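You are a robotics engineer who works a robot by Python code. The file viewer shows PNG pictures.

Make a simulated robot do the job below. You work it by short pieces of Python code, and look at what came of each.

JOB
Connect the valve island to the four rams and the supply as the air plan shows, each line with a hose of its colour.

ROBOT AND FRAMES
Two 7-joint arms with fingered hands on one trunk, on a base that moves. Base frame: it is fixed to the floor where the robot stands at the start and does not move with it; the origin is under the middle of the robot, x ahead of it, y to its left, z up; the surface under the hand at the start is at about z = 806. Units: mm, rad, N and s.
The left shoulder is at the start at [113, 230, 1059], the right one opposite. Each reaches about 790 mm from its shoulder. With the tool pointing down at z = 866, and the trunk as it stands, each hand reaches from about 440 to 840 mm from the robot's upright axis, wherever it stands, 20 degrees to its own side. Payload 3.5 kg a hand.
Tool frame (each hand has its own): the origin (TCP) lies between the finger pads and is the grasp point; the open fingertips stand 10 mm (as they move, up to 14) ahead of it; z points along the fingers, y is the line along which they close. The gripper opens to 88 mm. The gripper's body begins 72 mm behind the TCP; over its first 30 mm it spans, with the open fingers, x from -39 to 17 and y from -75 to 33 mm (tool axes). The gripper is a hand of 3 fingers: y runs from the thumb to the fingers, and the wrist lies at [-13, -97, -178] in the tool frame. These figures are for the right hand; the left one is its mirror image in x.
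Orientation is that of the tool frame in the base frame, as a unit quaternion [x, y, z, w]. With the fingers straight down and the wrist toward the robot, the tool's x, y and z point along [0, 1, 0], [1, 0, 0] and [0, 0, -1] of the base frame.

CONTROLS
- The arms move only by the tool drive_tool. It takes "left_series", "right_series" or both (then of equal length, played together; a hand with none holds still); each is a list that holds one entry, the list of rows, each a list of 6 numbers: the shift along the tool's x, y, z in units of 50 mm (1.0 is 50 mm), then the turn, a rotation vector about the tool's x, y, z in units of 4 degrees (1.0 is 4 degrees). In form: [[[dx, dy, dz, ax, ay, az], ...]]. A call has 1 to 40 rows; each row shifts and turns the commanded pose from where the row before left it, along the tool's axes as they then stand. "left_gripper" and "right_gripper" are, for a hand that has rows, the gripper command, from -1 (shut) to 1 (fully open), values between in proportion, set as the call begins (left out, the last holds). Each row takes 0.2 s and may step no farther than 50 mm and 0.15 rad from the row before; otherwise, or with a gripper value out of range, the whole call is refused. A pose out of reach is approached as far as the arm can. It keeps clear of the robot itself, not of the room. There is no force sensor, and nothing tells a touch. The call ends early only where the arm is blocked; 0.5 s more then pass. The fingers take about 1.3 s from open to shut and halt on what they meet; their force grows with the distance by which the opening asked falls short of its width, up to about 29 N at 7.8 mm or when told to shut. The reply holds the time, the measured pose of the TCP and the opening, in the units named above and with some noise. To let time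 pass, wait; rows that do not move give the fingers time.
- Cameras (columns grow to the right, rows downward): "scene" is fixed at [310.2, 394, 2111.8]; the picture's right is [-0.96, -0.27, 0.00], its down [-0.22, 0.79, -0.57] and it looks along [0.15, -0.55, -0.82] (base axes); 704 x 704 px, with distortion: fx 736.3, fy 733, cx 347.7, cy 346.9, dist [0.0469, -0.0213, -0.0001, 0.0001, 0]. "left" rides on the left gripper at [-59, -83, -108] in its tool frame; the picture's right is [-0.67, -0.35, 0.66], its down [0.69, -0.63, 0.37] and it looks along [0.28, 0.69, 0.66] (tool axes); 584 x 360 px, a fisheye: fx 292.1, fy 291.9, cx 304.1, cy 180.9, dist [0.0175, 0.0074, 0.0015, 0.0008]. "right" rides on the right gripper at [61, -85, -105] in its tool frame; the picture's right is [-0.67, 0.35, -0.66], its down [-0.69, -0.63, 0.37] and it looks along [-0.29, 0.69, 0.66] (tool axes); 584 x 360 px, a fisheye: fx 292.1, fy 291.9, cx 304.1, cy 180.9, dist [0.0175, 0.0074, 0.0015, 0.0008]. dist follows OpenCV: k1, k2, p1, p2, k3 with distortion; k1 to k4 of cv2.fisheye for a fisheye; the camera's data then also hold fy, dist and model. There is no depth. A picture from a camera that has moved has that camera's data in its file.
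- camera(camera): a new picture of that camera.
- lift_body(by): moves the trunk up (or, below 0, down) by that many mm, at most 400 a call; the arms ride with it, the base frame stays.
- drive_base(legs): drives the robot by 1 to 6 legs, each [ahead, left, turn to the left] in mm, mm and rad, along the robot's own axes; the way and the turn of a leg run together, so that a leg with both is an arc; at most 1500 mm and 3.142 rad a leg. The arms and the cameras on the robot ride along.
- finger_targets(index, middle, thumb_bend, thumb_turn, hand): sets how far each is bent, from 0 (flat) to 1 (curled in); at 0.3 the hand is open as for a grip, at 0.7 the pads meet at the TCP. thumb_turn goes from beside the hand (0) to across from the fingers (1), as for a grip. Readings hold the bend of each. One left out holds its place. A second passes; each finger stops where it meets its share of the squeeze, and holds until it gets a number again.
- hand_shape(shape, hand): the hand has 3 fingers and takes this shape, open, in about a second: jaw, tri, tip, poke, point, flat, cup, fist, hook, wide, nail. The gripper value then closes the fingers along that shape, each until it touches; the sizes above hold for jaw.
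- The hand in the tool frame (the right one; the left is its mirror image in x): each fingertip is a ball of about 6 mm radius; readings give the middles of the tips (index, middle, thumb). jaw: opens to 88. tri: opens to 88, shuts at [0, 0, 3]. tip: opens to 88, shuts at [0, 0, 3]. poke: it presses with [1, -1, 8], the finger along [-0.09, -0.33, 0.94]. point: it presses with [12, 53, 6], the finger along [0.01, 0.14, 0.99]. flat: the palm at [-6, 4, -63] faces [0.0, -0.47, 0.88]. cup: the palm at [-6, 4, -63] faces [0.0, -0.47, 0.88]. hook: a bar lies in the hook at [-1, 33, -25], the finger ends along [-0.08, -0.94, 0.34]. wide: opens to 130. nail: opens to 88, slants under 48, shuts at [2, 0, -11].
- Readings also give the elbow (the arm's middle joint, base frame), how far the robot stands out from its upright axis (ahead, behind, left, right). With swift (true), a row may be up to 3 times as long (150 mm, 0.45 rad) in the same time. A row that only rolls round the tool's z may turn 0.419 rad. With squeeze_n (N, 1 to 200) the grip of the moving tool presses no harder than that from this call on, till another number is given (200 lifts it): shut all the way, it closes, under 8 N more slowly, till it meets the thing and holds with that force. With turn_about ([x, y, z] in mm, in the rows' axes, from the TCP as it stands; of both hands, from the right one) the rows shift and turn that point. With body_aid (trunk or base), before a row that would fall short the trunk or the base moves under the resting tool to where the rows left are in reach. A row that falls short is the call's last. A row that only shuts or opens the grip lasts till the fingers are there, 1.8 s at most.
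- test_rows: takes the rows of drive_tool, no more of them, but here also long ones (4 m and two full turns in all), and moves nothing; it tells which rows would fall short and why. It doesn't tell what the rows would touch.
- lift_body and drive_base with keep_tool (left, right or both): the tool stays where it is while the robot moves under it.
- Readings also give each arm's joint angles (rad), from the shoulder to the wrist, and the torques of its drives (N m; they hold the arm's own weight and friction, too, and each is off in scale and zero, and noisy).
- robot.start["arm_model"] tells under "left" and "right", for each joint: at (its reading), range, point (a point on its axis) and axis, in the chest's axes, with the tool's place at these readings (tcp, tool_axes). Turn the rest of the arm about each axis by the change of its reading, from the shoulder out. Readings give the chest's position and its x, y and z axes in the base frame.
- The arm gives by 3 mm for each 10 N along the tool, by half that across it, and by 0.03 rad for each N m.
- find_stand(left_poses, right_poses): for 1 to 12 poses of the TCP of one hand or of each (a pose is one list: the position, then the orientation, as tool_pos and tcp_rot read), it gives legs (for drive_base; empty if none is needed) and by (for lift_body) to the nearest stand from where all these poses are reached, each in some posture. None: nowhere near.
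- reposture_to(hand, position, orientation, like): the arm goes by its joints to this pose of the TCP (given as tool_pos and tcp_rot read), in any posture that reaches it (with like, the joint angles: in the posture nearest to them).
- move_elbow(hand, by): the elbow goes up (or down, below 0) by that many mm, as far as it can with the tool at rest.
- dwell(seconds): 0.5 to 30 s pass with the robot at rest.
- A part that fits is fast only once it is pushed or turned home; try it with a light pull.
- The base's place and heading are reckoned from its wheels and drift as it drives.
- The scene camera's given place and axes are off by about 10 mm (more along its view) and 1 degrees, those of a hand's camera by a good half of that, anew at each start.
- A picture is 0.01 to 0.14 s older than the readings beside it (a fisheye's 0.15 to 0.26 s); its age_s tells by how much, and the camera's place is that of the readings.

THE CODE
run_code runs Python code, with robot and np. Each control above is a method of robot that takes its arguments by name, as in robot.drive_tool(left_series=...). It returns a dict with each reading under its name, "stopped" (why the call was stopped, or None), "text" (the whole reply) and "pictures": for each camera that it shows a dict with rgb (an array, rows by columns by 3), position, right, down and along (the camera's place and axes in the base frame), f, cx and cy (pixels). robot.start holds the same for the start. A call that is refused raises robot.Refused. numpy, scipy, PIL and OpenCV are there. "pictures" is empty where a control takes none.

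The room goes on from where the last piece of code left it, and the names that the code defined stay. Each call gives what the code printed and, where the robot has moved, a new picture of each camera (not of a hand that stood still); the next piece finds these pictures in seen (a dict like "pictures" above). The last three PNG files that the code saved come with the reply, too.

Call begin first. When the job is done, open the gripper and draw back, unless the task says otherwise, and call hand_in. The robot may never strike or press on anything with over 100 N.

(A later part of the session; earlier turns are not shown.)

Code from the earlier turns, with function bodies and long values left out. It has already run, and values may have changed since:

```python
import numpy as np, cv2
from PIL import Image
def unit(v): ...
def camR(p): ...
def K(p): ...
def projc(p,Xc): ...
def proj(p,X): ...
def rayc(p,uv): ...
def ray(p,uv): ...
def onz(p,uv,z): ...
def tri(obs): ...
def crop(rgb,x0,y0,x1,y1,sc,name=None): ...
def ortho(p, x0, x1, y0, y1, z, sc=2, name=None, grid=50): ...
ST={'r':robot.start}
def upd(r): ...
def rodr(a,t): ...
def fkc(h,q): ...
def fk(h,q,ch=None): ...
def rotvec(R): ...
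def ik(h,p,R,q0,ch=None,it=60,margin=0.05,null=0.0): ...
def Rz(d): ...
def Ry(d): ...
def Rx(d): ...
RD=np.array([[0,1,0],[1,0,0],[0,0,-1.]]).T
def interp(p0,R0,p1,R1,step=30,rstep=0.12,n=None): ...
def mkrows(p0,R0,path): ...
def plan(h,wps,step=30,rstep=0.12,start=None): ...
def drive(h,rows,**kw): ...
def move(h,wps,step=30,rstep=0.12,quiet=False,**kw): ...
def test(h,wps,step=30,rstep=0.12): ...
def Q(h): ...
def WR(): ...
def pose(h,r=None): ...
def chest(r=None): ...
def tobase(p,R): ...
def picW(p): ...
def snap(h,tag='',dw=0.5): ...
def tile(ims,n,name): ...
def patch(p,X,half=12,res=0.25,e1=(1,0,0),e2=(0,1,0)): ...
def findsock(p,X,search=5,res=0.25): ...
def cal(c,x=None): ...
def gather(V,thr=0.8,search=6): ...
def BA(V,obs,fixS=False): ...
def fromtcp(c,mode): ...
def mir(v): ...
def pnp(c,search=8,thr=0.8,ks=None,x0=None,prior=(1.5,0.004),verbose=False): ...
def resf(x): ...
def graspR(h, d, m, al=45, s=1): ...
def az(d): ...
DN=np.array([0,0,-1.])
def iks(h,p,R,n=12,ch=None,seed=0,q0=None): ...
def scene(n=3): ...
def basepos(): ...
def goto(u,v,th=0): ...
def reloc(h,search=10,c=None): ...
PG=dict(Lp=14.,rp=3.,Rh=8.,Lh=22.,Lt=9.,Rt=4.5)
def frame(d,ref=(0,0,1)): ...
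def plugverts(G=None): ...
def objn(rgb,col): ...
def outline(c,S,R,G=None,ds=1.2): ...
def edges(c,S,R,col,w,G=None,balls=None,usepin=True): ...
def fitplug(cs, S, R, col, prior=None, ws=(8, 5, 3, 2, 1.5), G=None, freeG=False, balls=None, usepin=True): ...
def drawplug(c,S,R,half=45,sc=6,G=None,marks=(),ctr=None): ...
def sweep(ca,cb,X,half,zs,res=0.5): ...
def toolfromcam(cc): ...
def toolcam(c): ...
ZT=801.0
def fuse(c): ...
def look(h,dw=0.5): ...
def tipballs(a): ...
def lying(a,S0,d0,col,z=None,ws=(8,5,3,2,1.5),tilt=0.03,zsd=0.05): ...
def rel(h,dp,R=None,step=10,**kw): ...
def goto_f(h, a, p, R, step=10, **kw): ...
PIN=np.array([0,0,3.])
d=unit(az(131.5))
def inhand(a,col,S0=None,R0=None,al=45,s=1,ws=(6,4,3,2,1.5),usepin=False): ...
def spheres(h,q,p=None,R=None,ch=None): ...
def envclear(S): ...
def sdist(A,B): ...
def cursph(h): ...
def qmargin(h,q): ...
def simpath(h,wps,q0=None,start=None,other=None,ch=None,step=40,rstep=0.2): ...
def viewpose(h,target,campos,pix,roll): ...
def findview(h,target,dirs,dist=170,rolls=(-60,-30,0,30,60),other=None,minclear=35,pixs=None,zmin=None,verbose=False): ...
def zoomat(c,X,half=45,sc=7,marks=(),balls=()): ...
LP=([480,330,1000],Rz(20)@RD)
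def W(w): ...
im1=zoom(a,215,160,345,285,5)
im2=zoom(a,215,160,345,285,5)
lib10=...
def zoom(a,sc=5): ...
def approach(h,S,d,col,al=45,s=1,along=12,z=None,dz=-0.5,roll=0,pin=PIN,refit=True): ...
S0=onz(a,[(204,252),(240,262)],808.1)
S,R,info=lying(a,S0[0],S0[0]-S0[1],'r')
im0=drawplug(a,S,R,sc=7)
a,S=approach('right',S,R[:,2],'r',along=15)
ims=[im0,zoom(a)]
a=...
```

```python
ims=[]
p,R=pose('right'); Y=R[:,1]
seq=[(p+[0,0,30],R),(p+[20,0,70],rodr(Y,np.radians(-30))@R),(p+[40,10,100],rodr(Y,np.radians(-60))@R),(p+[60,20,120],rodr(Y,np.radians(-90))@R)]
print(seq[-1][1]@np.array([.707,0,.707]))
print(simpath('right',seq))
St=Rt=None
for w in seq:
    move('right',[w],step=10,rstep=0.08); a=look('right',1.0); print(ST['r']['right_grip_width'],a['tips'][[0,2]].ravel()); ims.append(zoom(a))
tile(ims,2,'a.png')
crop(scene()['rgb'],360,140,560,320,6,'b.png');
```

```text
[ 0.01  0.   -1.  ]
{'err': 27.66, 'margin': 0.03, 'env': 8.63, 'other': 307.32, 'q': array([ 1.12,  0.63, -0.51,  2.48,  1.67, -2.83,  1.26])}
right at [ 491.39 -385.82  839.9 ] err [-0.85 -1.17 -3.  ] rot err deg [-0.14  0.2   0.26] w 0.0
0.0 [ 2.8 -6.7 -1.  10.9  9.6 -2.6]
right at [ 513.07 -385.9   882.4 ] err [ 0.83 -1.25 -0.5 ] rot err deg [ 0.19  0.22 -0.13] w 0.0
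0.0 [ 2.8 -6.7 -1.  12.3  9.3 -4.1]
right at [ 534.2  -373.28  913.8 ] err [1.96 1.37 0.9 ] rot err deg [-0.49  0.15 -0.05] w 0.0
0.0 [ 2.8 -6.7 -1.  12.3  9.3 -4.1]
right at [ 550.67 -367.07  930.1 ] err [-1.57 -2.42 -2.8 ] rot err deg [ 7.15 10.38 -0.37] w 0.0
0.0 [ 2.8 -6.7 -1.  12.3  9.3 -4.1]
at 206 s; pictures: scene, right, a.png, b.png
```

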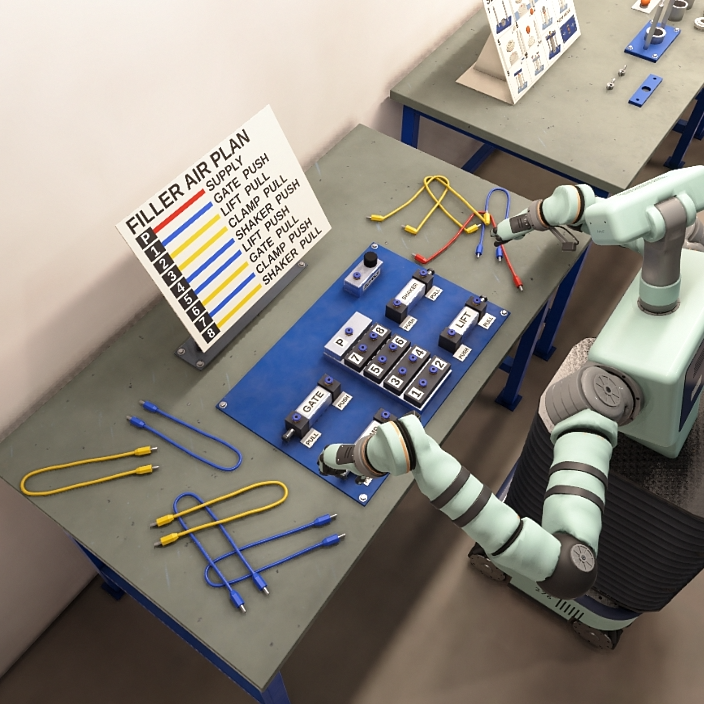

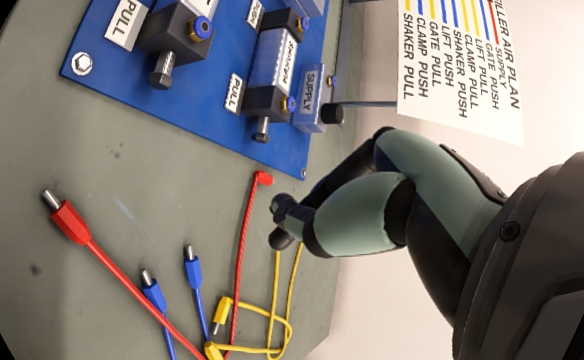

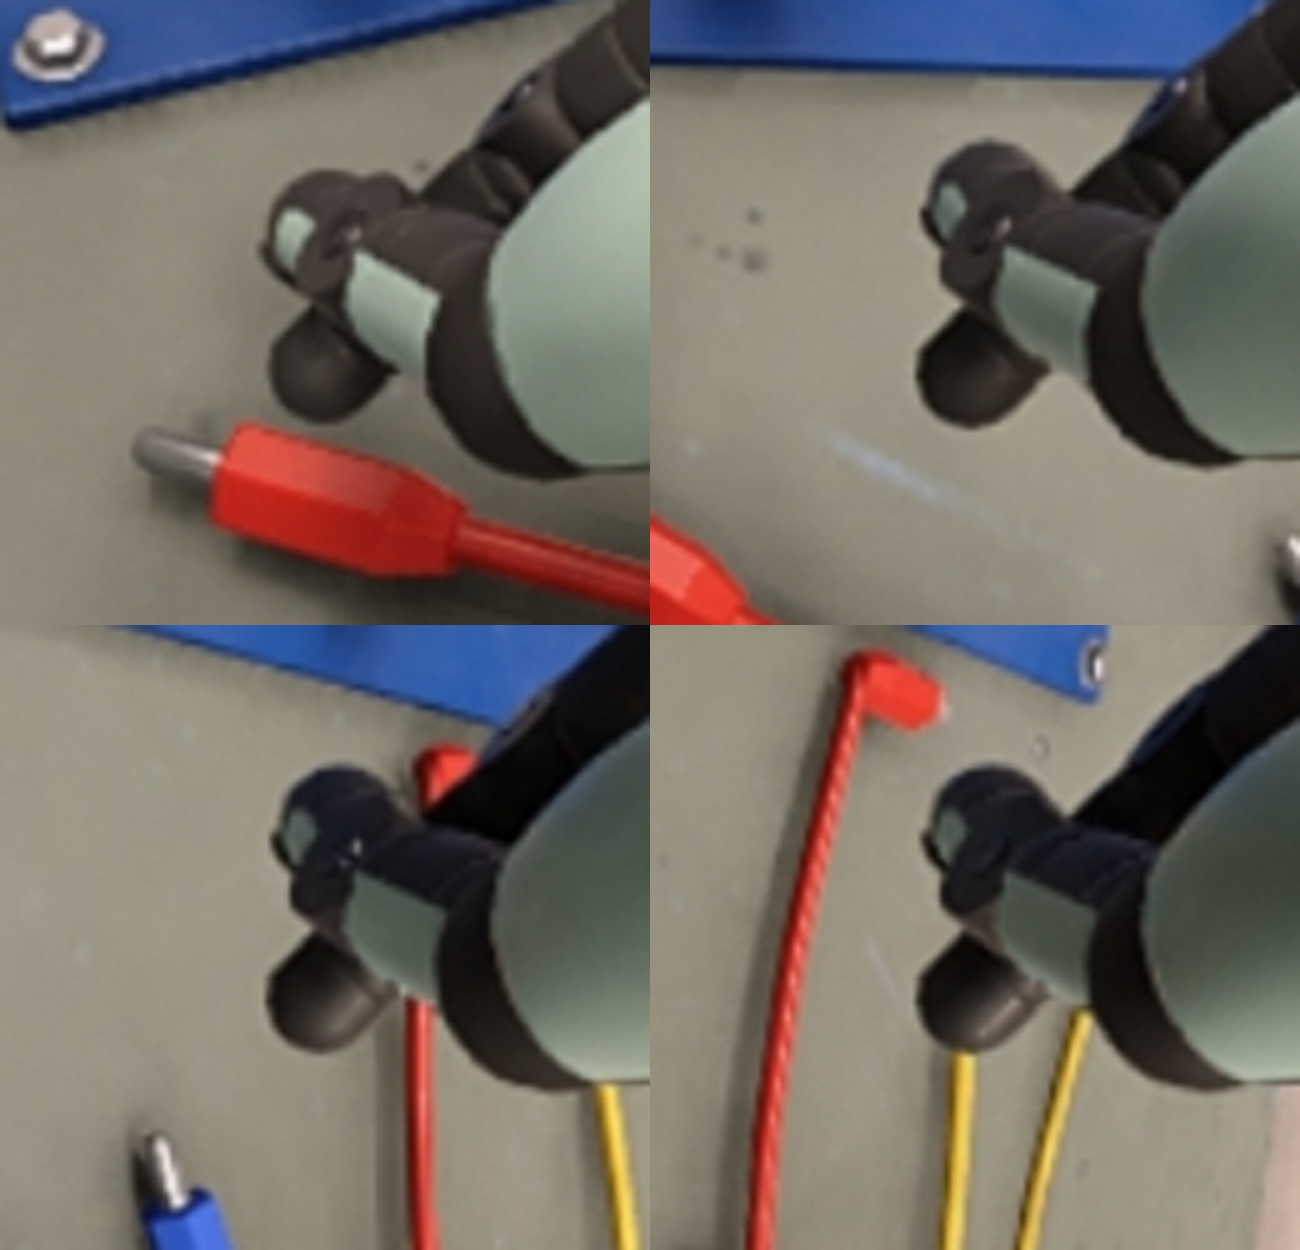

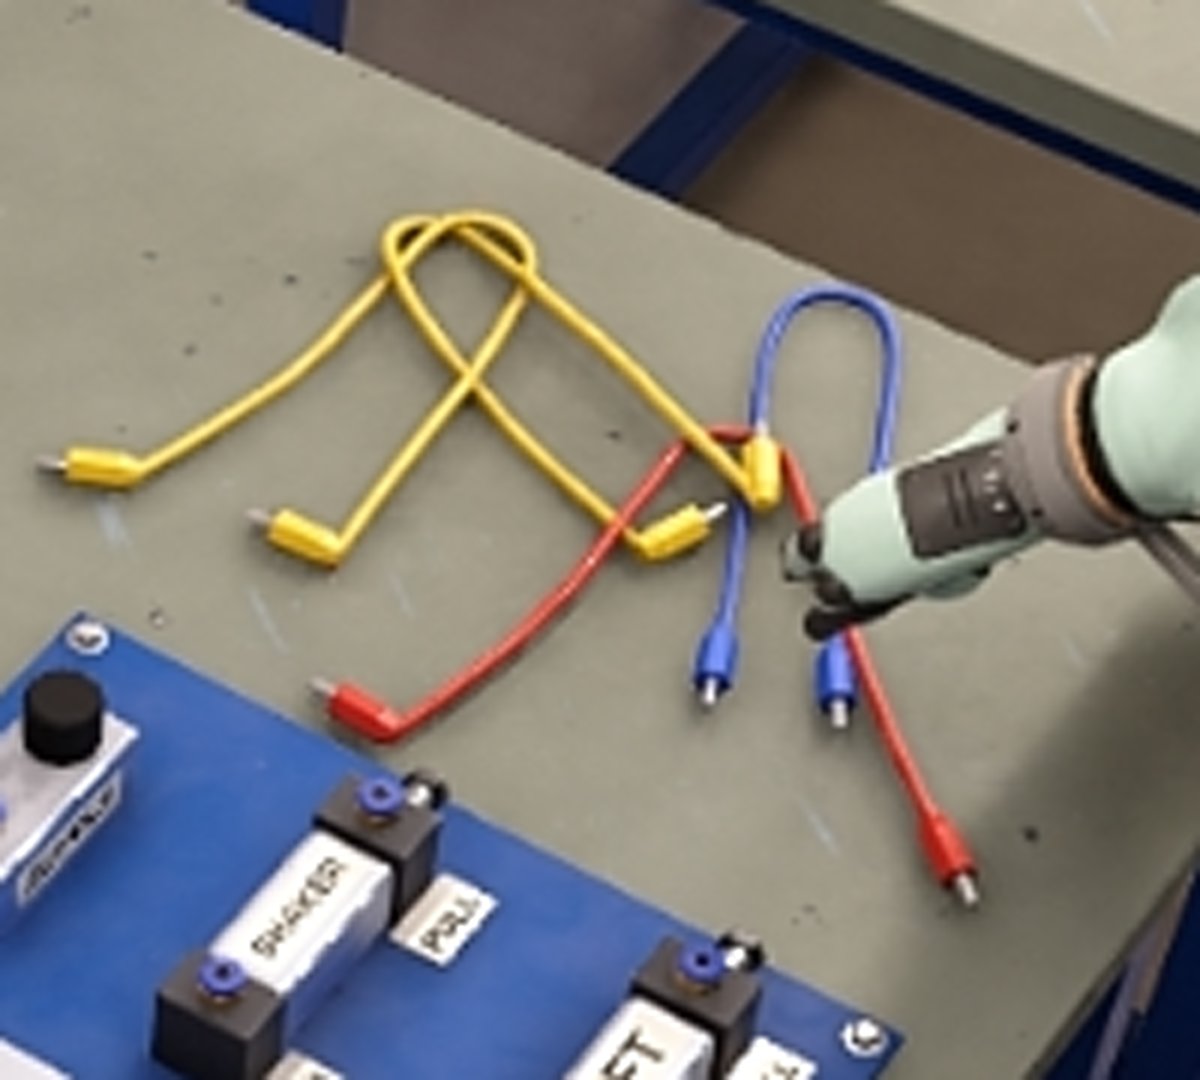

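```python
drive('right',[[0]*6],grip=W(30))
Rg=graspR('right',az(138),DN)
move('right',[([540,-400,900],Rg),([535,-425,850],Rg)],step=20); a=look('right'); print(a['tips'].ravel())
S,R,info=lying(a,[480,-374],az(138),'r',ws=(10,8,5,3,2)); print(S,R[:,2],info['rms']); im0=drawplug(a,S,R,sc=7)
a,S=approach('right',S,R[:,2],'r',along=14,dz=-1)
ims=[im0,zoom(a)]
for i in range(3):
    rel('right',[0,0,-1],quiet=True); a=look('right'); print(a['fp'],a['tp'],a['tips'][[0,2]].ravel(),ST['r']['right_joint torques']); 
    S1,R1,info=lying(a,S,R[:,2],'r',ws=(3,2)); print('   ',S1, toolcam(a)['position']*0+a['fR'].T@(S1-a['fp']))
ims.append(zoom(a)); tile(ims,3,'a.png')
```

```text
STOPPED stopped in row 10 (right hand): the arm was blocked; the commanded pose is now the measured one
right at [ 545.02 -388.68  912.2 ] err [10.02 36.32 62.2 ] rot err deg [-18.08 -20.77   0.59] w 30.1
[  0.2  21.5   3.1  -7.2  -3.2 -38.6   0.1 -22.    3.4]
[ 477.74 -376.29  808.1 ] [-0.77  0.64 -0.02] 0.2303479869664184
STOPPED stopped in row 2 (right hand): the arm was blocked; the commanded pose is now the measured one
refit [0.52 0.01 0.  ] 0.15001972359196777 0.23 [75]
STOPPED stopped in row 3 (right hand): the arm was blocked; the commanded pose is now the measured one
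STOPPED stopped in row 3 (right hand): the arm was blocked; the commanded pose is now the measured one
approach err [49.97 -4.13 97.78] tips [  0.2  21.5   3.1   0.1 -22.    3.4]
[ 540.87 -389.48  906.81] [ 540.56 -389.9   906.8 ] [  0.2  21.5   3.1   0.1 -22.    3.4] [9.72, 5.74, 3.44, 1.34, 0.1, 0.3, 0.0]
    [ 477.72 -374.56  808.1 ] [ 21.95 -31.44 111.73]
[ 540.96 -391.04  904.98] [ 540.41 -390.06  905.1 ] [  0.2  21.5   3.1   0.1 -22.    3.4] [9.6, 5.81, 3.48, 1.6, 0.08, 0.3, 0.0]
    [ 478.04 -376.24  808.1 ] [ 22.48 -31.36 109.89]
[ 540.94 -390.99  904.93] [ 540.38 -389.97  905.  ] [  0.2  21.5   3.1   0.1 -22.    3.4] [9.69, 6.12, 3.52, 1.35, 0.08, 0.32, 0.0]
    [ 478.05 -376.25  808.1 ] [ 22.43 -31.38 109.82]
at 218 s; pictures: scene, right, a.png
```

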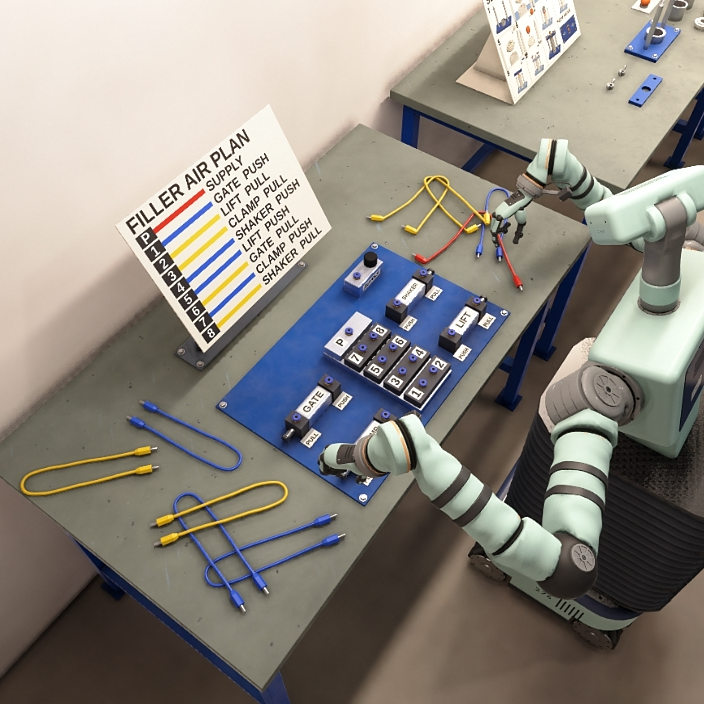

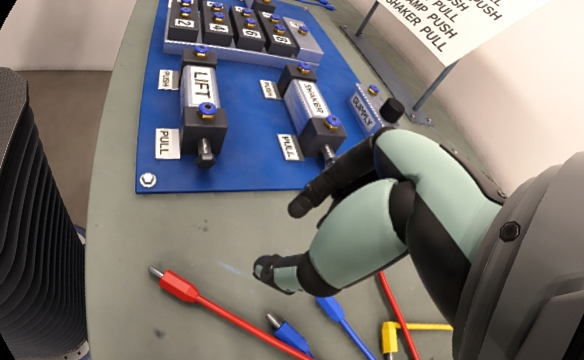

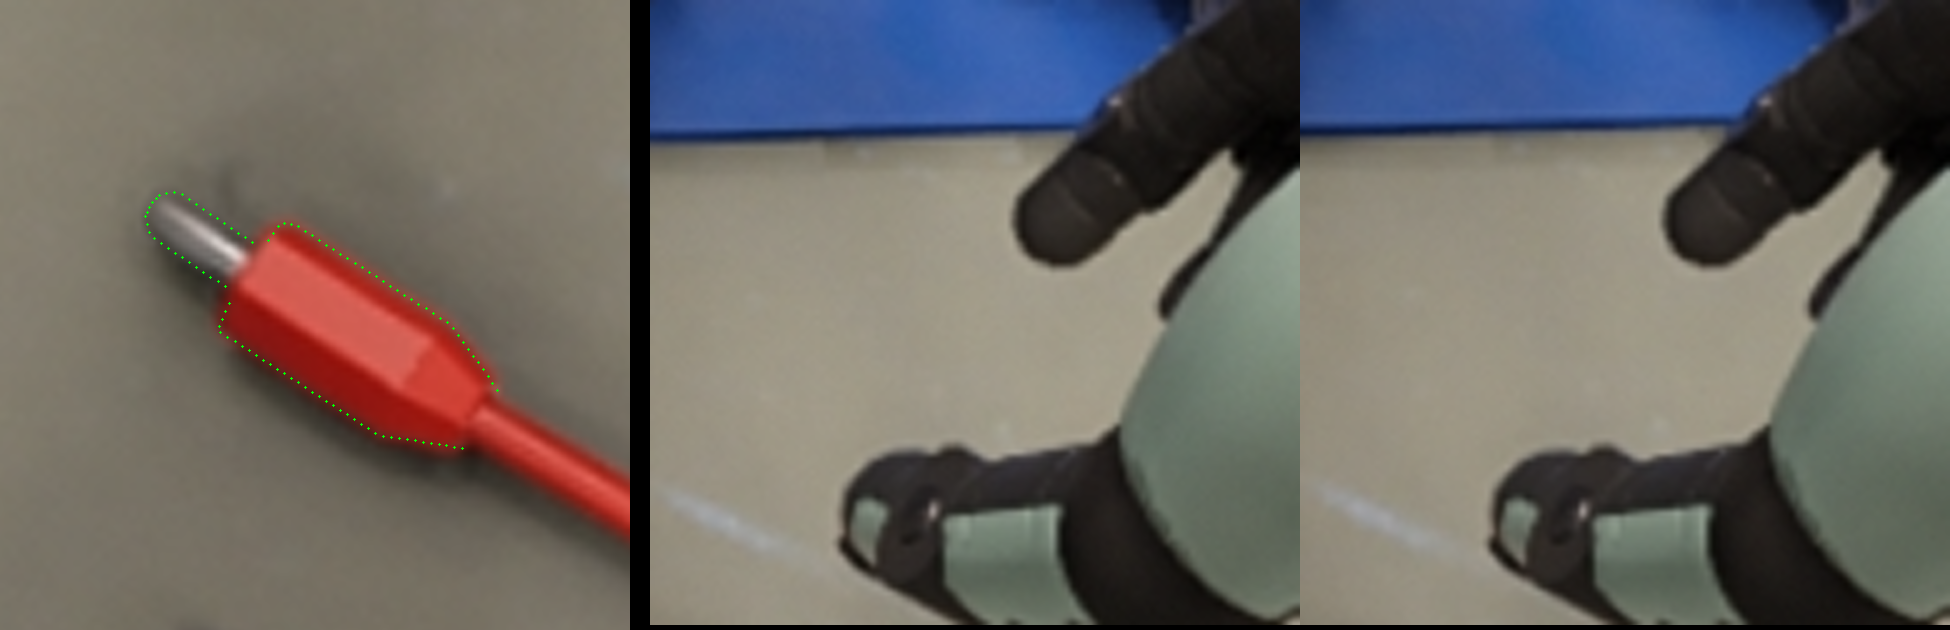

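```python
print(ST['r']['text']); print(fk('right',Q('right'))[2]); S_=cursph('right'); print(np.c_[S_,envclear(S_)])
crop(scene()['rgb'],440,100,704,340,4,'b.png');
```

```text
clock: 217.5
left_tool_pos: [464.0, -126.6, 1000.6]
left_tcp_rot: [0.709, 0.705, 0.0, -0.001]
left_grip_width: 42.5
left_shape: tip
left_bend: [0.5, 0.93, 0.51, 1.0]
left_fingertips: [[0.3, 27.5, 3.3], [8.3, -3.1, -38.6], [0.0, -29.2, 2.9]]
left_joint angles: [2.307, 2.41, -1.686, 1.969, 1.997, -1.58, 0.843]
left_joint torques: [0.75, -4.98, 4.62, -0.23, -0.19, 0.25, 0.07]
left_elbow: [107.2, -36.7, 1075.4]
right_tool_pos: [269.6, -823.3, 905.0]
right_tcp_rot: [0.506, 0.847, 0.089, -0.139]
right_grip_width: 30.1
right_shape: tip
right_bend: [0.56, 0.93, 0.57, 1.0]
right_fingertips: [[0.2, 21.5, 3.1], [-7.2, -3.2, -38.6], [0.1, -22.0, 3.4]]
right_joint angles: [0.824, 0.794, 0.023, 2.157, 2.204, -2.121, 0.995]
right_joint torques: [9.69, 6.12, 3.52, 1.35, 0.08, 0.32, 0.0]
right_elbow: [28.3, -1006.5, 865.2]
trunk travel left (down, up): [-125.0, 330.0]
robot x, y, heading: [-98.4, -516.6, -0.35]
stands out: [502.0, 251.0, 597.0, 497.0]
chest position: [-39.5, -534.0, 1039.3]
chest axes: [[0.9001, -0.3298, -0.2849], [0.3438, 0.939, -0.0008], [0.2677, -0.0973, 0.9586]]
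[[ 185.77 -397.45 1029.73]
 [ 201.76 -462.95 1031.65]
 [ 246.98 -519.8   977.93]
 [ 376.86 -646.54  866.92]
 [ 441.45 -611.01  928.43]
 [ 524.31 -510.44 1072.62]
 [ 535.98 -475.98 1031.36]]
[[ 554.48 -373.05  903.33    9.     89.42]
 [ 525.33 -406.    902.89    9.     92.89]
 [ 569.59 -372.02  925.16   15.     96.04]
 [ 574.26 -387.28  958.47   20.    124.57]
 [ 532.12 -416.49  937.84   14.    122.84]
 [ 556.3  -425.13  982.62   28.    153.62]
 [ 542.85 -467.11 1018.41   45.    172.41]
 [ 527.6  -510.37 1068.1    58.    209.1 ]
 [ 465.19 -445.41 1037.73   28.    208.73]
 [ 502.36 -451.52 1032.25   20.    211.25]
 [ 524.31 -510.44 1072.62   48.    223.62]
 [ 496.69 -543.96 1024.56   48.    175.56]
 [ 469.07 -577.49  976.49   48.    127.49]
 [ 441.45 -611.01  928.43   48.     79.43]
 [ 441.45 -611.01  928.43   52.     75.43]
 [ 409.16 -628.78  897.68   52.     45.08]
 [ 376.86 -646.54  866.92   52.     25.72]
 [ 376.86 -646.54  866.92   52.     25.72]
 [ 289.31 -554.75  949.28   52.    144.34]
 [ 201.76 -462.95 1031.65   52.    264.16]]
at 218 s; pictures: b.png
```

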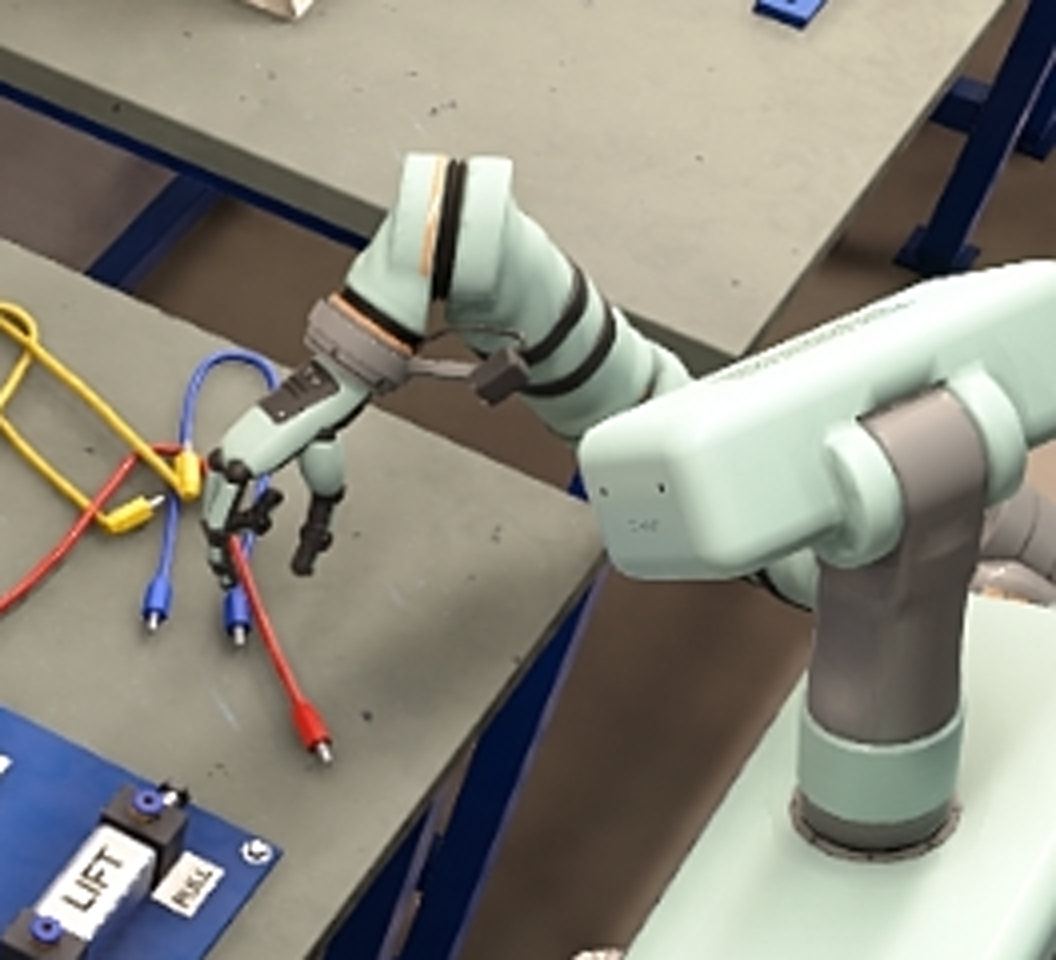

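```python
r=upd(robot.move_elbow(hand='right',by=80)); print(r['stopped'],r['right_elbow'],Q('right'))
print(chest())
r=upd(robot.lift_body(by=100)); print(r['text']); print(chest()); print(fk('right',Q('right'))[2])
```

```text
None [-12.8, -1060.2, 941.7] [ 0.86  1.15 -0.21  2.16  2.13 -1.61  0.75]
(array([ 150.19, -225.71, 1036.7 ]), array([[ 0.96, -0.  ,  0.29],
       [ 0.  ,  1.  ,  0.  ],
       [-0.29, -0.  ,  0.96]]))
clock: 220.3
left_tool_pos: [465.1, -125.7, 1099.7]
left_tcp_rot: [0.709, 0.705, 0.0, -0.002]
left_grip_width: 42.5
left_shape: tip
left_bend: [0.5, 0.93, 0.51, 1.0]
left_fingertips: [[0.3, 27.5, 3.3], [8.3, -3.1, -38.6], [0.0, -29.2, 2.9]]
left_joint angles: [1.11, 2.283, -1.079, 1.878, 2.096, -0.986, 0.654]
left_joint torques: [3.25, 7.33, 4.42, -2.01, -0.12, 0.27, 0.02]
left_elbow: [87.3, -57.2, 1298.2]
right_tool_pos: [271.2, -825.5, 1003.0]
right_tcp_rot: [0.504, 0.847, 0.091, -0.14]
right_grip_width: 30.1
right_shape: tip
right_bend: [0.56, 0.93, 0.57, 1.0]
right_fingertips: [[0.2, 21.5, 3.1], [-7.2, -3.2, -38.6], [0.1, -22.0, 3.4]]
right_joint angles: [0.97, 1.248, -0.625, 1.991, 2.129, -1.29, 0.48]
right_joint torques: [10.97, 7.19, 5.95, 0.58, 0.18, 0.32, 0.04]
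right_elbow: [-38.4, -1055.3, 1108.8]
trunk travel left (down, up): [-225.0, 230.0]
robot x, y, heading: [-98.5, -516.6, -0.35]
stands out: [503.0, 251.0, 590.0, 560.0]
chest position: [-79.8, -519.2, 1147.2]
chest axes: [[0.9294, -0.3403, -0.1426], [0.3438, 0.939, -0.0005], [0.134, -0.0486, 0.9898]]
(array([ 107.14, -226.08, 1147.2 ]), array([[ 0.99, -0.  ,  0.14],
       [ 0.  ,  1.  ,  0.  ],
       [-0.14, -0.  ,  0.99]]))
[[ 143.88 -397.55 1142.78]
 [ 161.52 -462.37 1148.84]
 [ 203.89 -541.17 1136.22]
 [ 328.12 -712.06 1111.35]
 [ 406.89 -659.78 1128.08]
 [ 525.82 -511.22 1167.51]
 [ 537.36 -476.6  1126.37]]
at 220 s; pictures: scene, right, left
```

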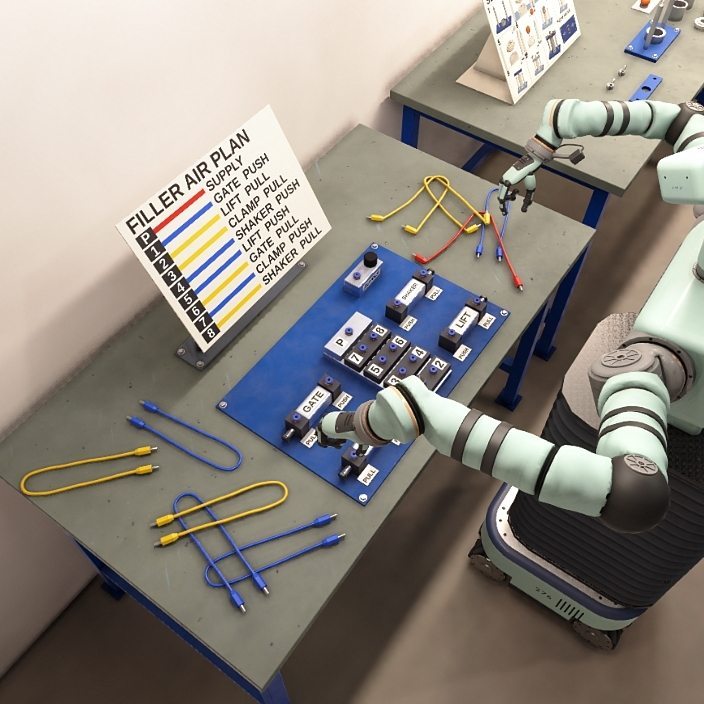

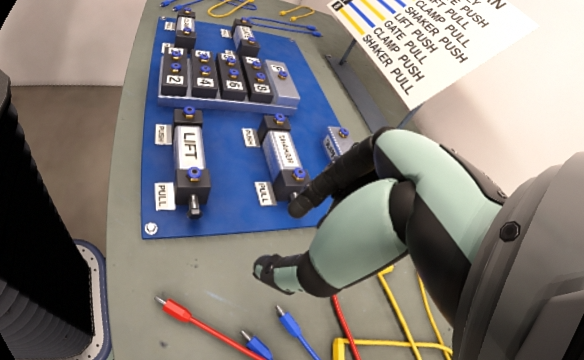

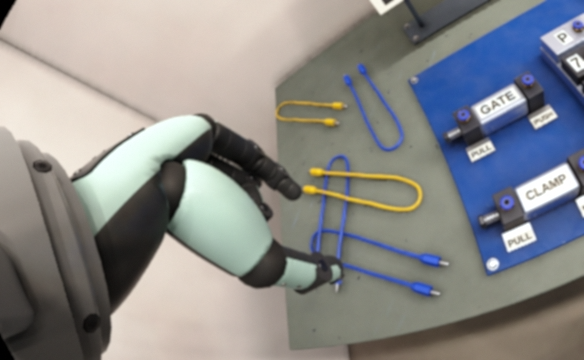

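```python
lib11=r'''
class Halt(Exception): pass
def drive(h,rows,**kw):
    g=kw.pop('grip',None)
    if g is not None: kw[h+'_gripper']=float(g)
    for i in range(0,len(rows),40):
        r=upd(robot.drive_tool(**{h+'_series':[rows[i:i+40]]},**kw))
        if r['stopped']: raise Halt(r['stopped'])
    return r
def move(h,wps,step=30,rstep=0.12,quiet=False,check=True,**kw):
    rows,(p,R)=plan(h,wps,step,rstep)
    p0,R0=pose(h); big=len(wps)>1 or np.linalg.norm(p-p0)>15 or np.linalg.norm(rotvec(R@R0.T))>0.1
    if check and big:
        t=test(h,wps,max(step,30),max(rstep,0.12))
        if not t.startswith('every row'): raise Halt('test: '+t)
        w=simpath(h,wps)
        if check==True and (w['other']<8 or w['env']<0): raise Halt('sim: %s'%w)
    r=drive(h,rows,**kw)
    pp,RR=pose(h); e=np.linalg.norm(pp-p); er=np.degrees(np.linalg.norm(rotvec(RR@R.T)))
    if not quiet or e>5 or er>2: print(h,'at',pp,'err',pp-p,'rot %.1f'%er,'w',r[h+'_grip_width'],'margin %.2f'%qmargin(h,Q(h)))
    if e>10 or er>5: raise Halt('fell short')
    return r
'''
open('lib11.py','w').write(lib11); exec(lib11)
reloc('right')
move('right',[([535,-425,900],Rg),([535,-425,850],Rg)],step=20); a=look('right')
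S,R,info=lying(a,[478,-375.5],az(140),'r',ws=(6,5,3,2)); print(S,R[:,2],info['rms']); im0=drawplug(a,S,R,sc=7)
a,S=approach('right',S,R[:,2],'r',along=14,dz=-1)
ims=[im0,zoom(a)]
for i in range(4):
    rel('right',[0,0,-1],quiet=True); a=look('right'); print(a['fp'],a['tp'],a['tips'][[0,2]].ravel(),ST['r']['right_joint torques']); 
    tc=toolcam(a); S1,R1,info=fitplug([tc],a['fR'].T@(S-a['fp']),a['fR'].T@R,'r',ws=(3,2),usepin=False,prior=lambda s,r:np.r_[((a['fR']@s+a['fp']-S)@a['fR'][:,1])/0.01]); print('   hand above plug',-(a['fR']@(S1-PIN))[2])
ims.append(zoom(a)); tile(ims,3,'a.png')
```

```text
reloc: few 3
right at [ 534.91 -426.76  852.4 ] err [-0.09 -1.76  2.4 ] rot 0.2 w 30.1 margin 0.42
[ 478.29 -376.72  808.1 ] [-0.79  0.61  0.01] 0.25088435273856635
refit [-0.26 -0.2  -0.  ] 0.06943995702182121 0.26 [62]
approach err [ 0.14  0.01 -0.34] tips [  0.2  21.5   3.1   0.3 -21.1   3.2]
[ 491.19 -386.94  809.45] [ 490.68 -387.36  808.9 ] [  0.2  21.5   3.1  -0.2 -22.1   2.8] [8.67, 7.28, 4.22, 2.01, -0.04, -0.03, -0.14]
   hand above plug -1.5641698953280259
[ 490.51 -385.64  809.3 ] [ 489.88 -385.2   809.5 ] [  0.3  21.2   3.1   0.4 -24.4   1.4] [8.63, 6.78, 3.69, 1.53, -0.33, -0.14, -0.11]
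   hand above plug -2.2578973770215893
[ 491.5  -387.33  809.79] [ 491.11 -387.95  810.1 ] [  0.   22.8   4.1   1.1 -22.7   3.1] [6.46, 6.45, 2.7, 1.12, -0.85, -0.23, -0.27]
   hand above plug -0.998998304219682
[ 491.49 -387.63  809.62] [ 491.12 -388.26  810.  ] [ -0.3  21.5   2.9   1.1 -21.3   3.2] [5.21, 6.91, 1.73, 0.46, -1.39, -0.5, -0.37]
   hand above plug -1.1391733895520821
at 234 s; pictures: scene, right, a.png
```

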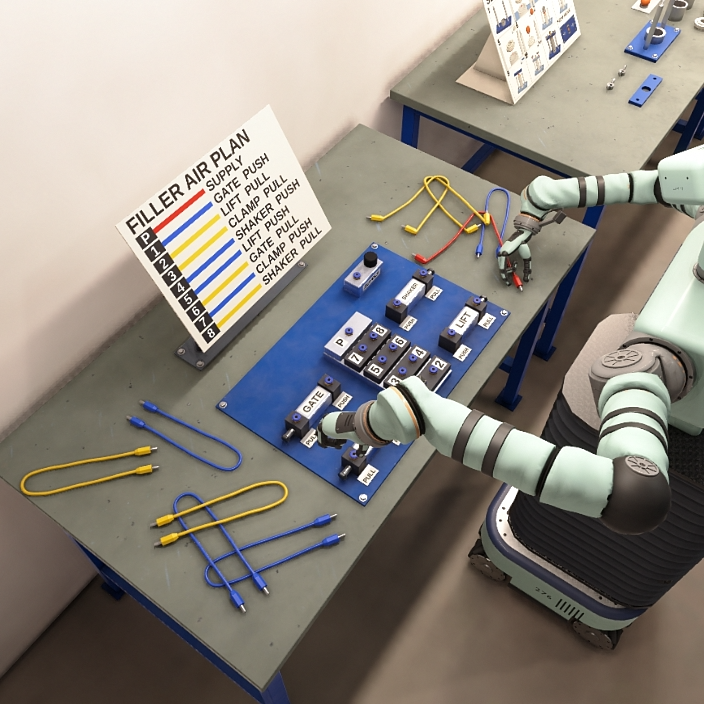

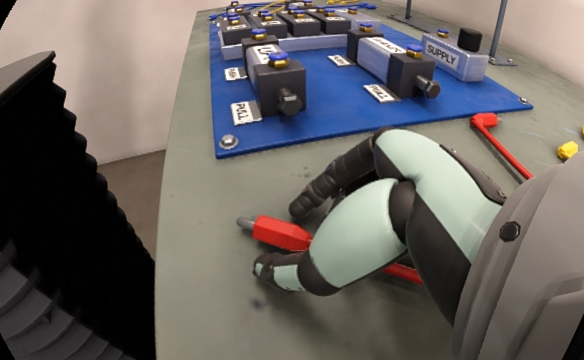

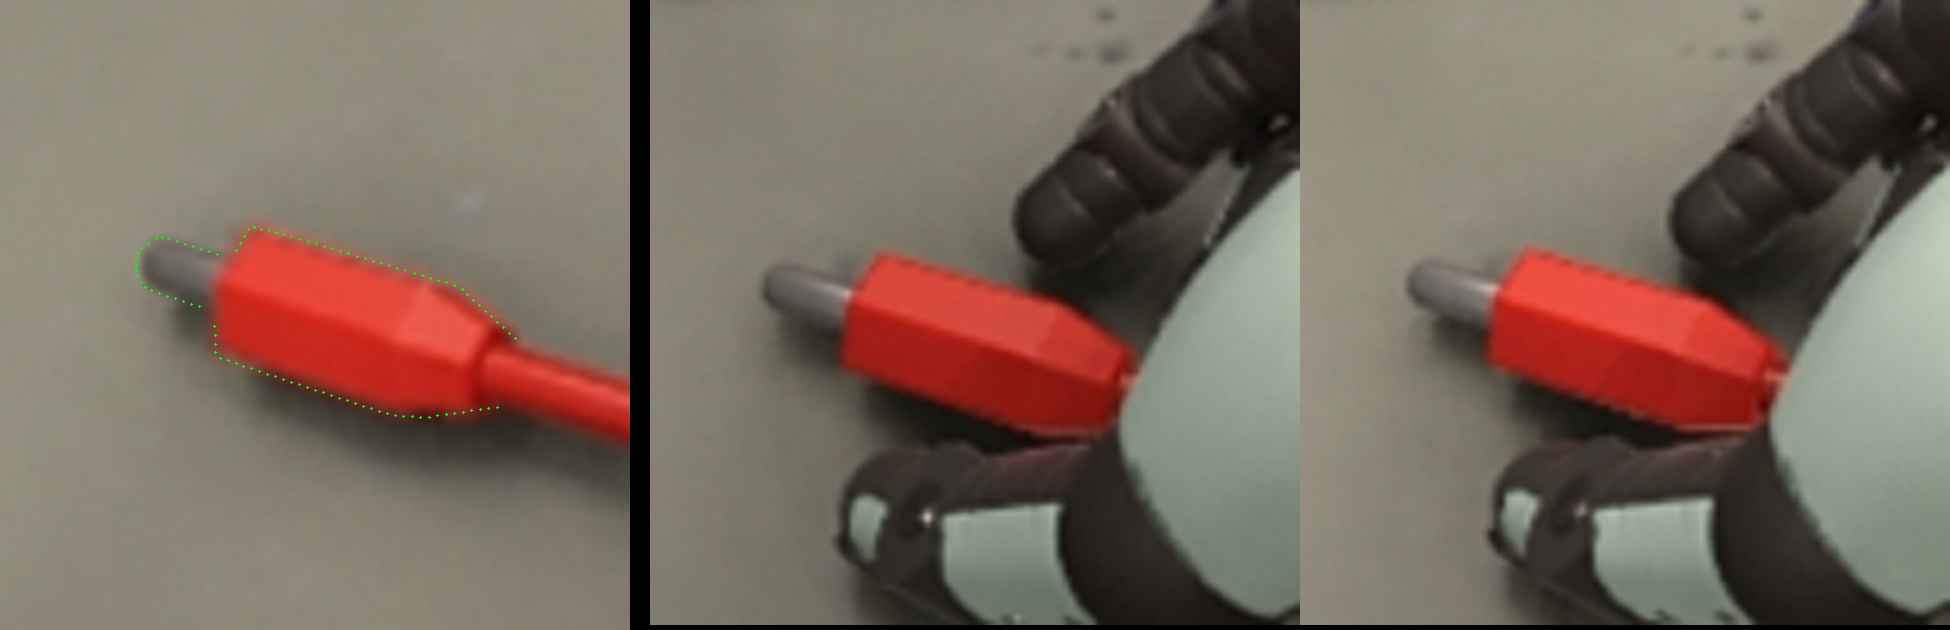

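```python
p,R_=pose('right')
drive('right',mkrows(p,R_,[(p+[0,0,3.3],R_)])); a=look('right'); print(a['fp'],ST['r']['right_joint torques'])
drive('right',[[0]*6],grip=-1,squeeze_n=15); a=look('right'); print(ST['r']['right_grip_width'],a['tips'][[0,2]].ravel(),a['fp']); ims=[zoom(a)]
rel('right',[0,0,12],step=4); a=look('right'); w=ST['r']['right_grip_width']; print(w); ims.append(zoom(a))
if w>4:
    St,Rt,info=inhand(a,'r')
    rel('right',[10,-10,60],step=20)
    for i in range(6):
        a=look('right',1.5); print(ST['r']['clock'],ST['r']['right_grip_width']); St,Rt,info=inhand(a,'r',St,Rt)
        if i in(0,2,5): ims.append(zoom(a))
tile(ims,3,'a.png')
```

```text
[ 490.77 -386.79  810.63] [8.03, 7.07, 3.66, 1.59, -0.47, -0.13, -0.22]
12.8 [  1.8  12.1   3.3   1.  -12.2   1.5] [ 491.23 -388.2   808.64]
right at [ 490.3  -387.18  820.7 ] err [-1.27  0.27 -0.2 ] rot 0.0 w 12.0 margin 0.53
12.0
inhand S [11.28 -0.49 12.44] tip [20.84 -0.51 22.94] al 47.7 yaw -0.1 along -15.2 off -1.2 rms 0.24 [68]
right at [ 500.24 -396.19  879.6 ] err [-0.11  1.72 -0.5 ] rot 0.2 w 10.7 margin 0.44
242.0 10.7
inhand S [12.08  1.33 12.46] tip [21.8   2.74 22.71] al 46.5 yaw 5.7 along -15.3 off -1.7 rms 0.24 [75]
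243.5 10.7
inhand S [12.22  0.61 12.11] tip [22.34  1.44 22.03] al 44.4 yaw 3.3 along -15.1 off -1.4 rms 0.24 [76]
245.0 10.7
inhand S [12.06  1.33 12.5 ] tip [21.76  2.74 22.77] al 46.6 yaw 5.7 along -15.3 off -1.7 rms 0.25 [73]
246.5 10.7
inhand S [12.32  0.49 11.95] tip [22.56  1.2  21.76] al 43.8 yaw 2.9 along -15.1 off -1.4 rms 0.24 [74]
248.0 11.1
inhand S [12.14  2.27 12.99] tip [21.76  4.17 23.26] al 46.9 yaw 7.7 along -15.3 off -1.2 rms 0.24 [73]
250.6 12.4
inhand S [12.25  0.85 12.05] tip [22.49  1.63 21.85] al 43.7 yaw 3.1 along -15.1 off -1.3 rms 0.24 [73]
at 251 s; pictures: scene, right, a.png
```

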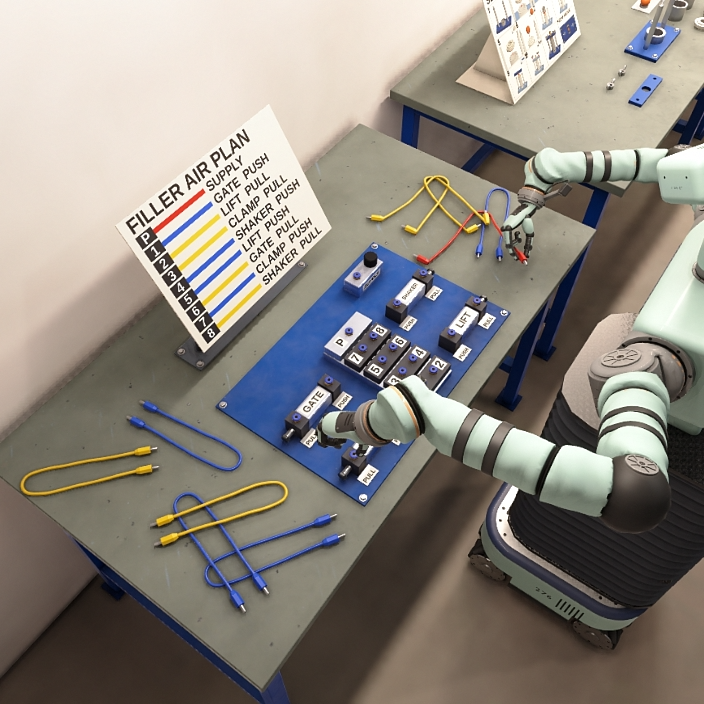

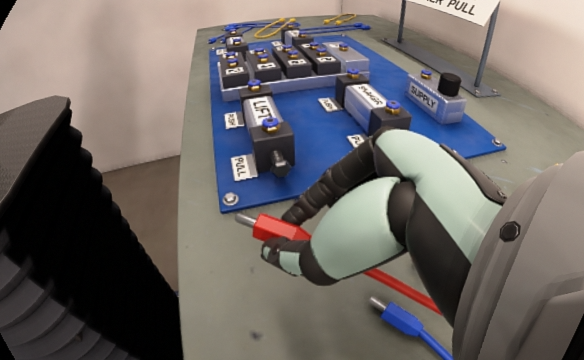

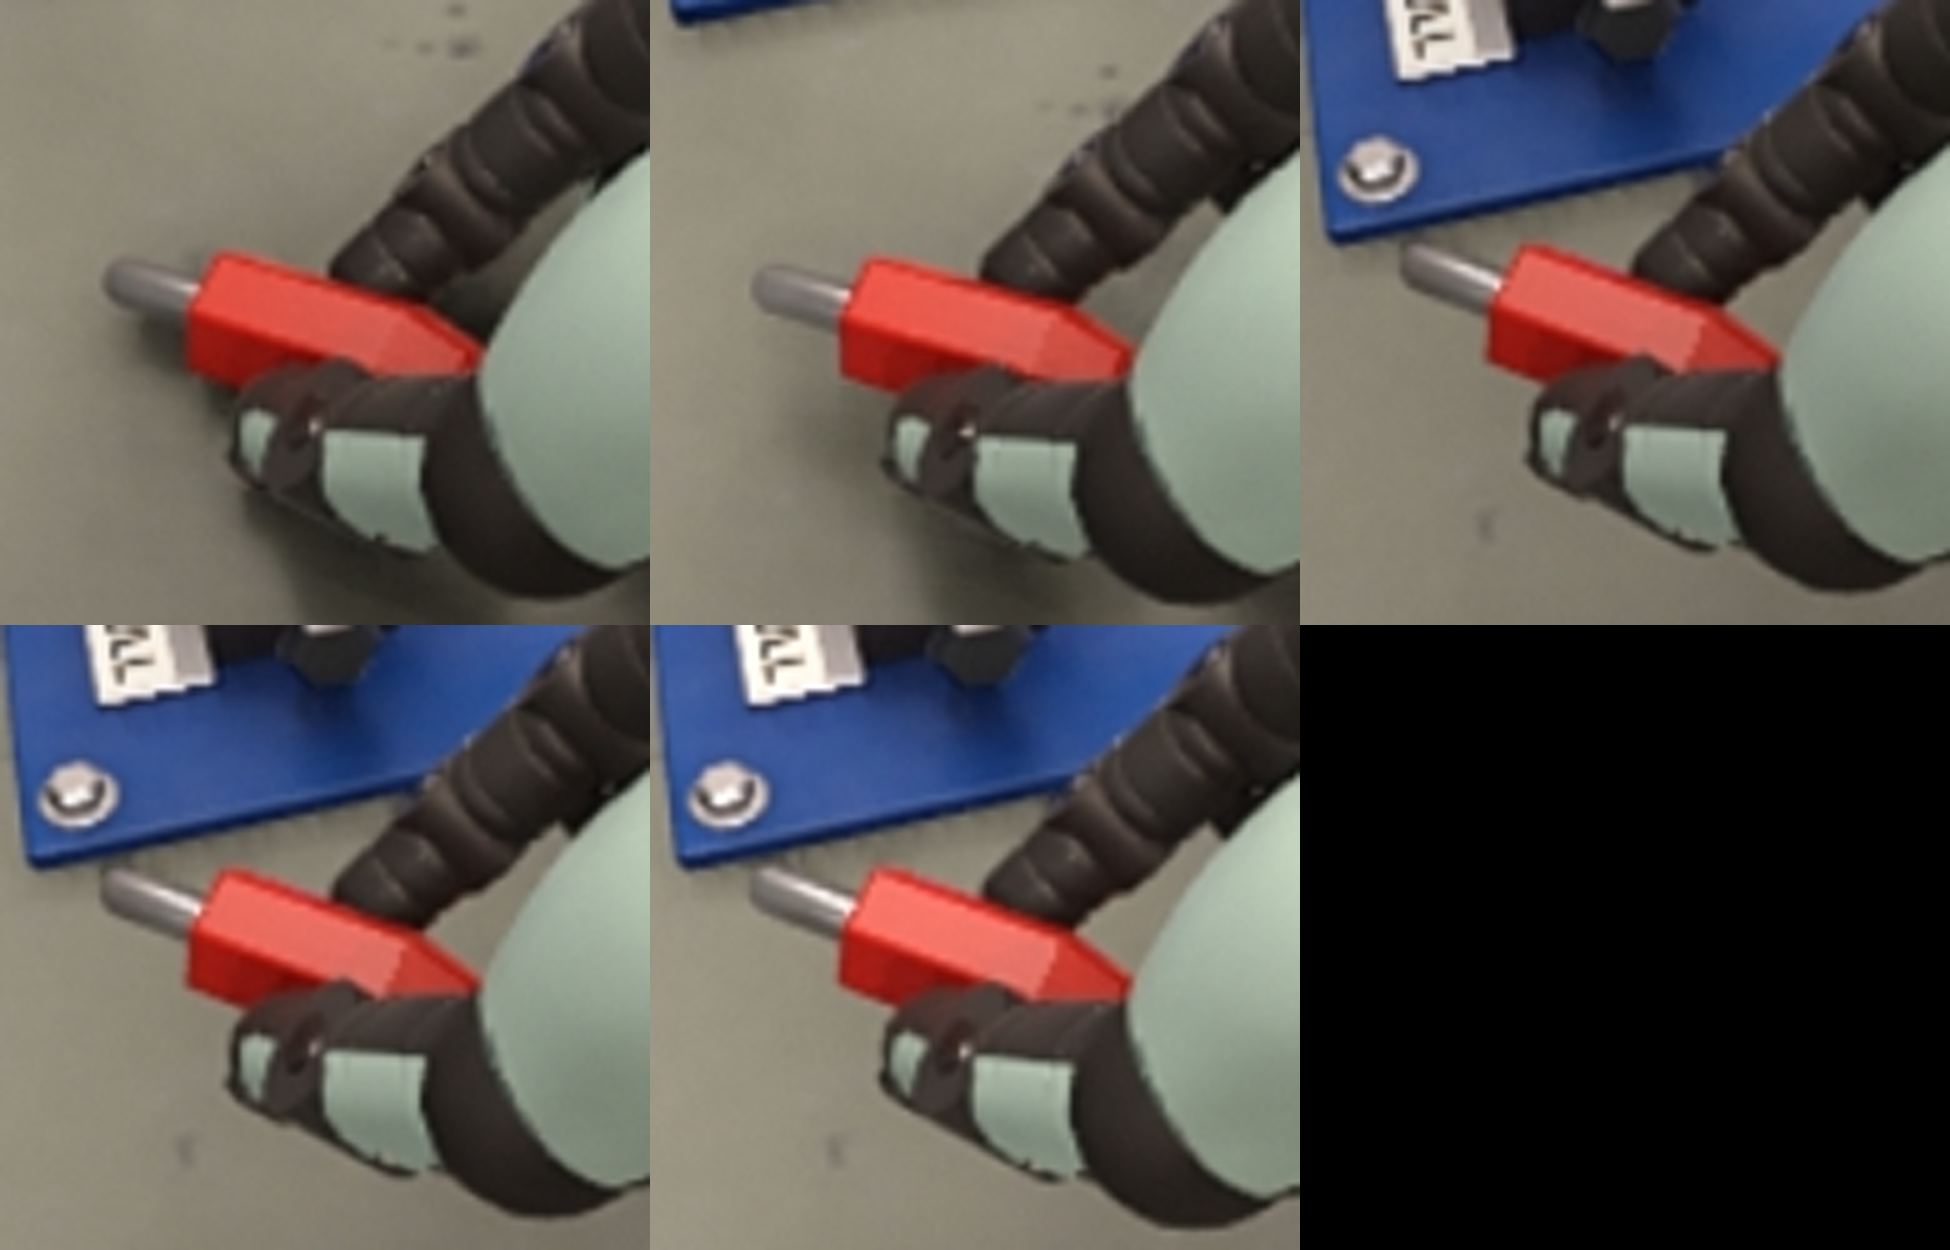

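```python
lib12=r'''
def inhand(a,col,S0=None,R0=None,al=45,s=1,ws=(6,4,3,2,1.5),usepin=False,quiet=False):
    tc=toolcam(a); t=a['tips']; mid=0.5*(t[0]+t[2]); sg=s*(1 if a['h']=='right' else -1)
    mid=0.5*(mid+np.array([1.2*(1 if a['h']=='right' else -1),-0.6,2.6])); yv=np.array([0,1.,0])
    if S0 is None:
        d=np.array([sg*np.cos(np.radians(al)),0,np.sin(np.radians(al))]); S0=mid+14*d
        e2=np.array([0,1.,0]); R0=np.array([np.cross(e2,d),e2,d]).T
    def pr(S,R):
        v=mid-S; v=v-R[:,2]*(v@R[:,2])
        return np.r_[(v@yv)/0.3,(R[:,2]@yv)/0.04,(R[:,0]@yv)/0.3]
    S,R,info=fitplug([tc],S0,R0,col,prior=pr,ws=ws,usepin=usepin,balls=[(t[2],8)])
    v=mid-S; info['along']=float(v@R[:,2]); n=unit(np.cross(yv,R[:,2]))*sg; info['off']=float(v@n); info['al']=float(np.degrees(np.arctan2(R[2,2],sg*R[0,2]))); info['yaw']=float(np.degrees(np.arcsin(R[1,2])))
    info['tc']=tc; info['roll']=float(np.degrees(np.arcsin(R[1,0])))
    if not quiet: print('inhand tip',S+PG['Lp']*R[:,2],'al %.1f yaw %.1f roll %.0f along %.1f off %.1f rms %.2f'%(info['al'],info['yaw'],info['roll'],info['along'],info['off'],info['rms']),info['n'],'w',ST['r'][a['h']+'_grip_width'])
    return S,R,info
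def top(x0=400,x1=1080,y0=-660,y1=660,z=815,sc=1.2,name='b.png',n=3):
    ortho(scene(n),x0,x1,y0,y1,z,sc,name,100)
'''
open('lib12.py','w').write(lib12); exec(lib12)
move('right',[([500,-330,900],None),([520,-260,930],None)],step=20); a=look('right'); St,Rt,info=inhand(a,'r',St,Rt)
Image.fromarray(drawplug(info['tc'],St,Rt,sc=7)).save('a.png')
crop(scene()['rgb'],360,140,560,320,6,'b.png');
```

```text
right at [ 519.67 -260.29  932.4 ] err [-0.33 -0.29  2.4 ] rot 0.3 w 12.5 margin 0.68
inhand tip [30.62 -0.12  7.66] al 13.7 yaw 0.5 roll 25 along -15.8 off -1.9 rms 0.25 [74] w 12.6
at 256 s; pictures: scene, right, a.png, b.png
```

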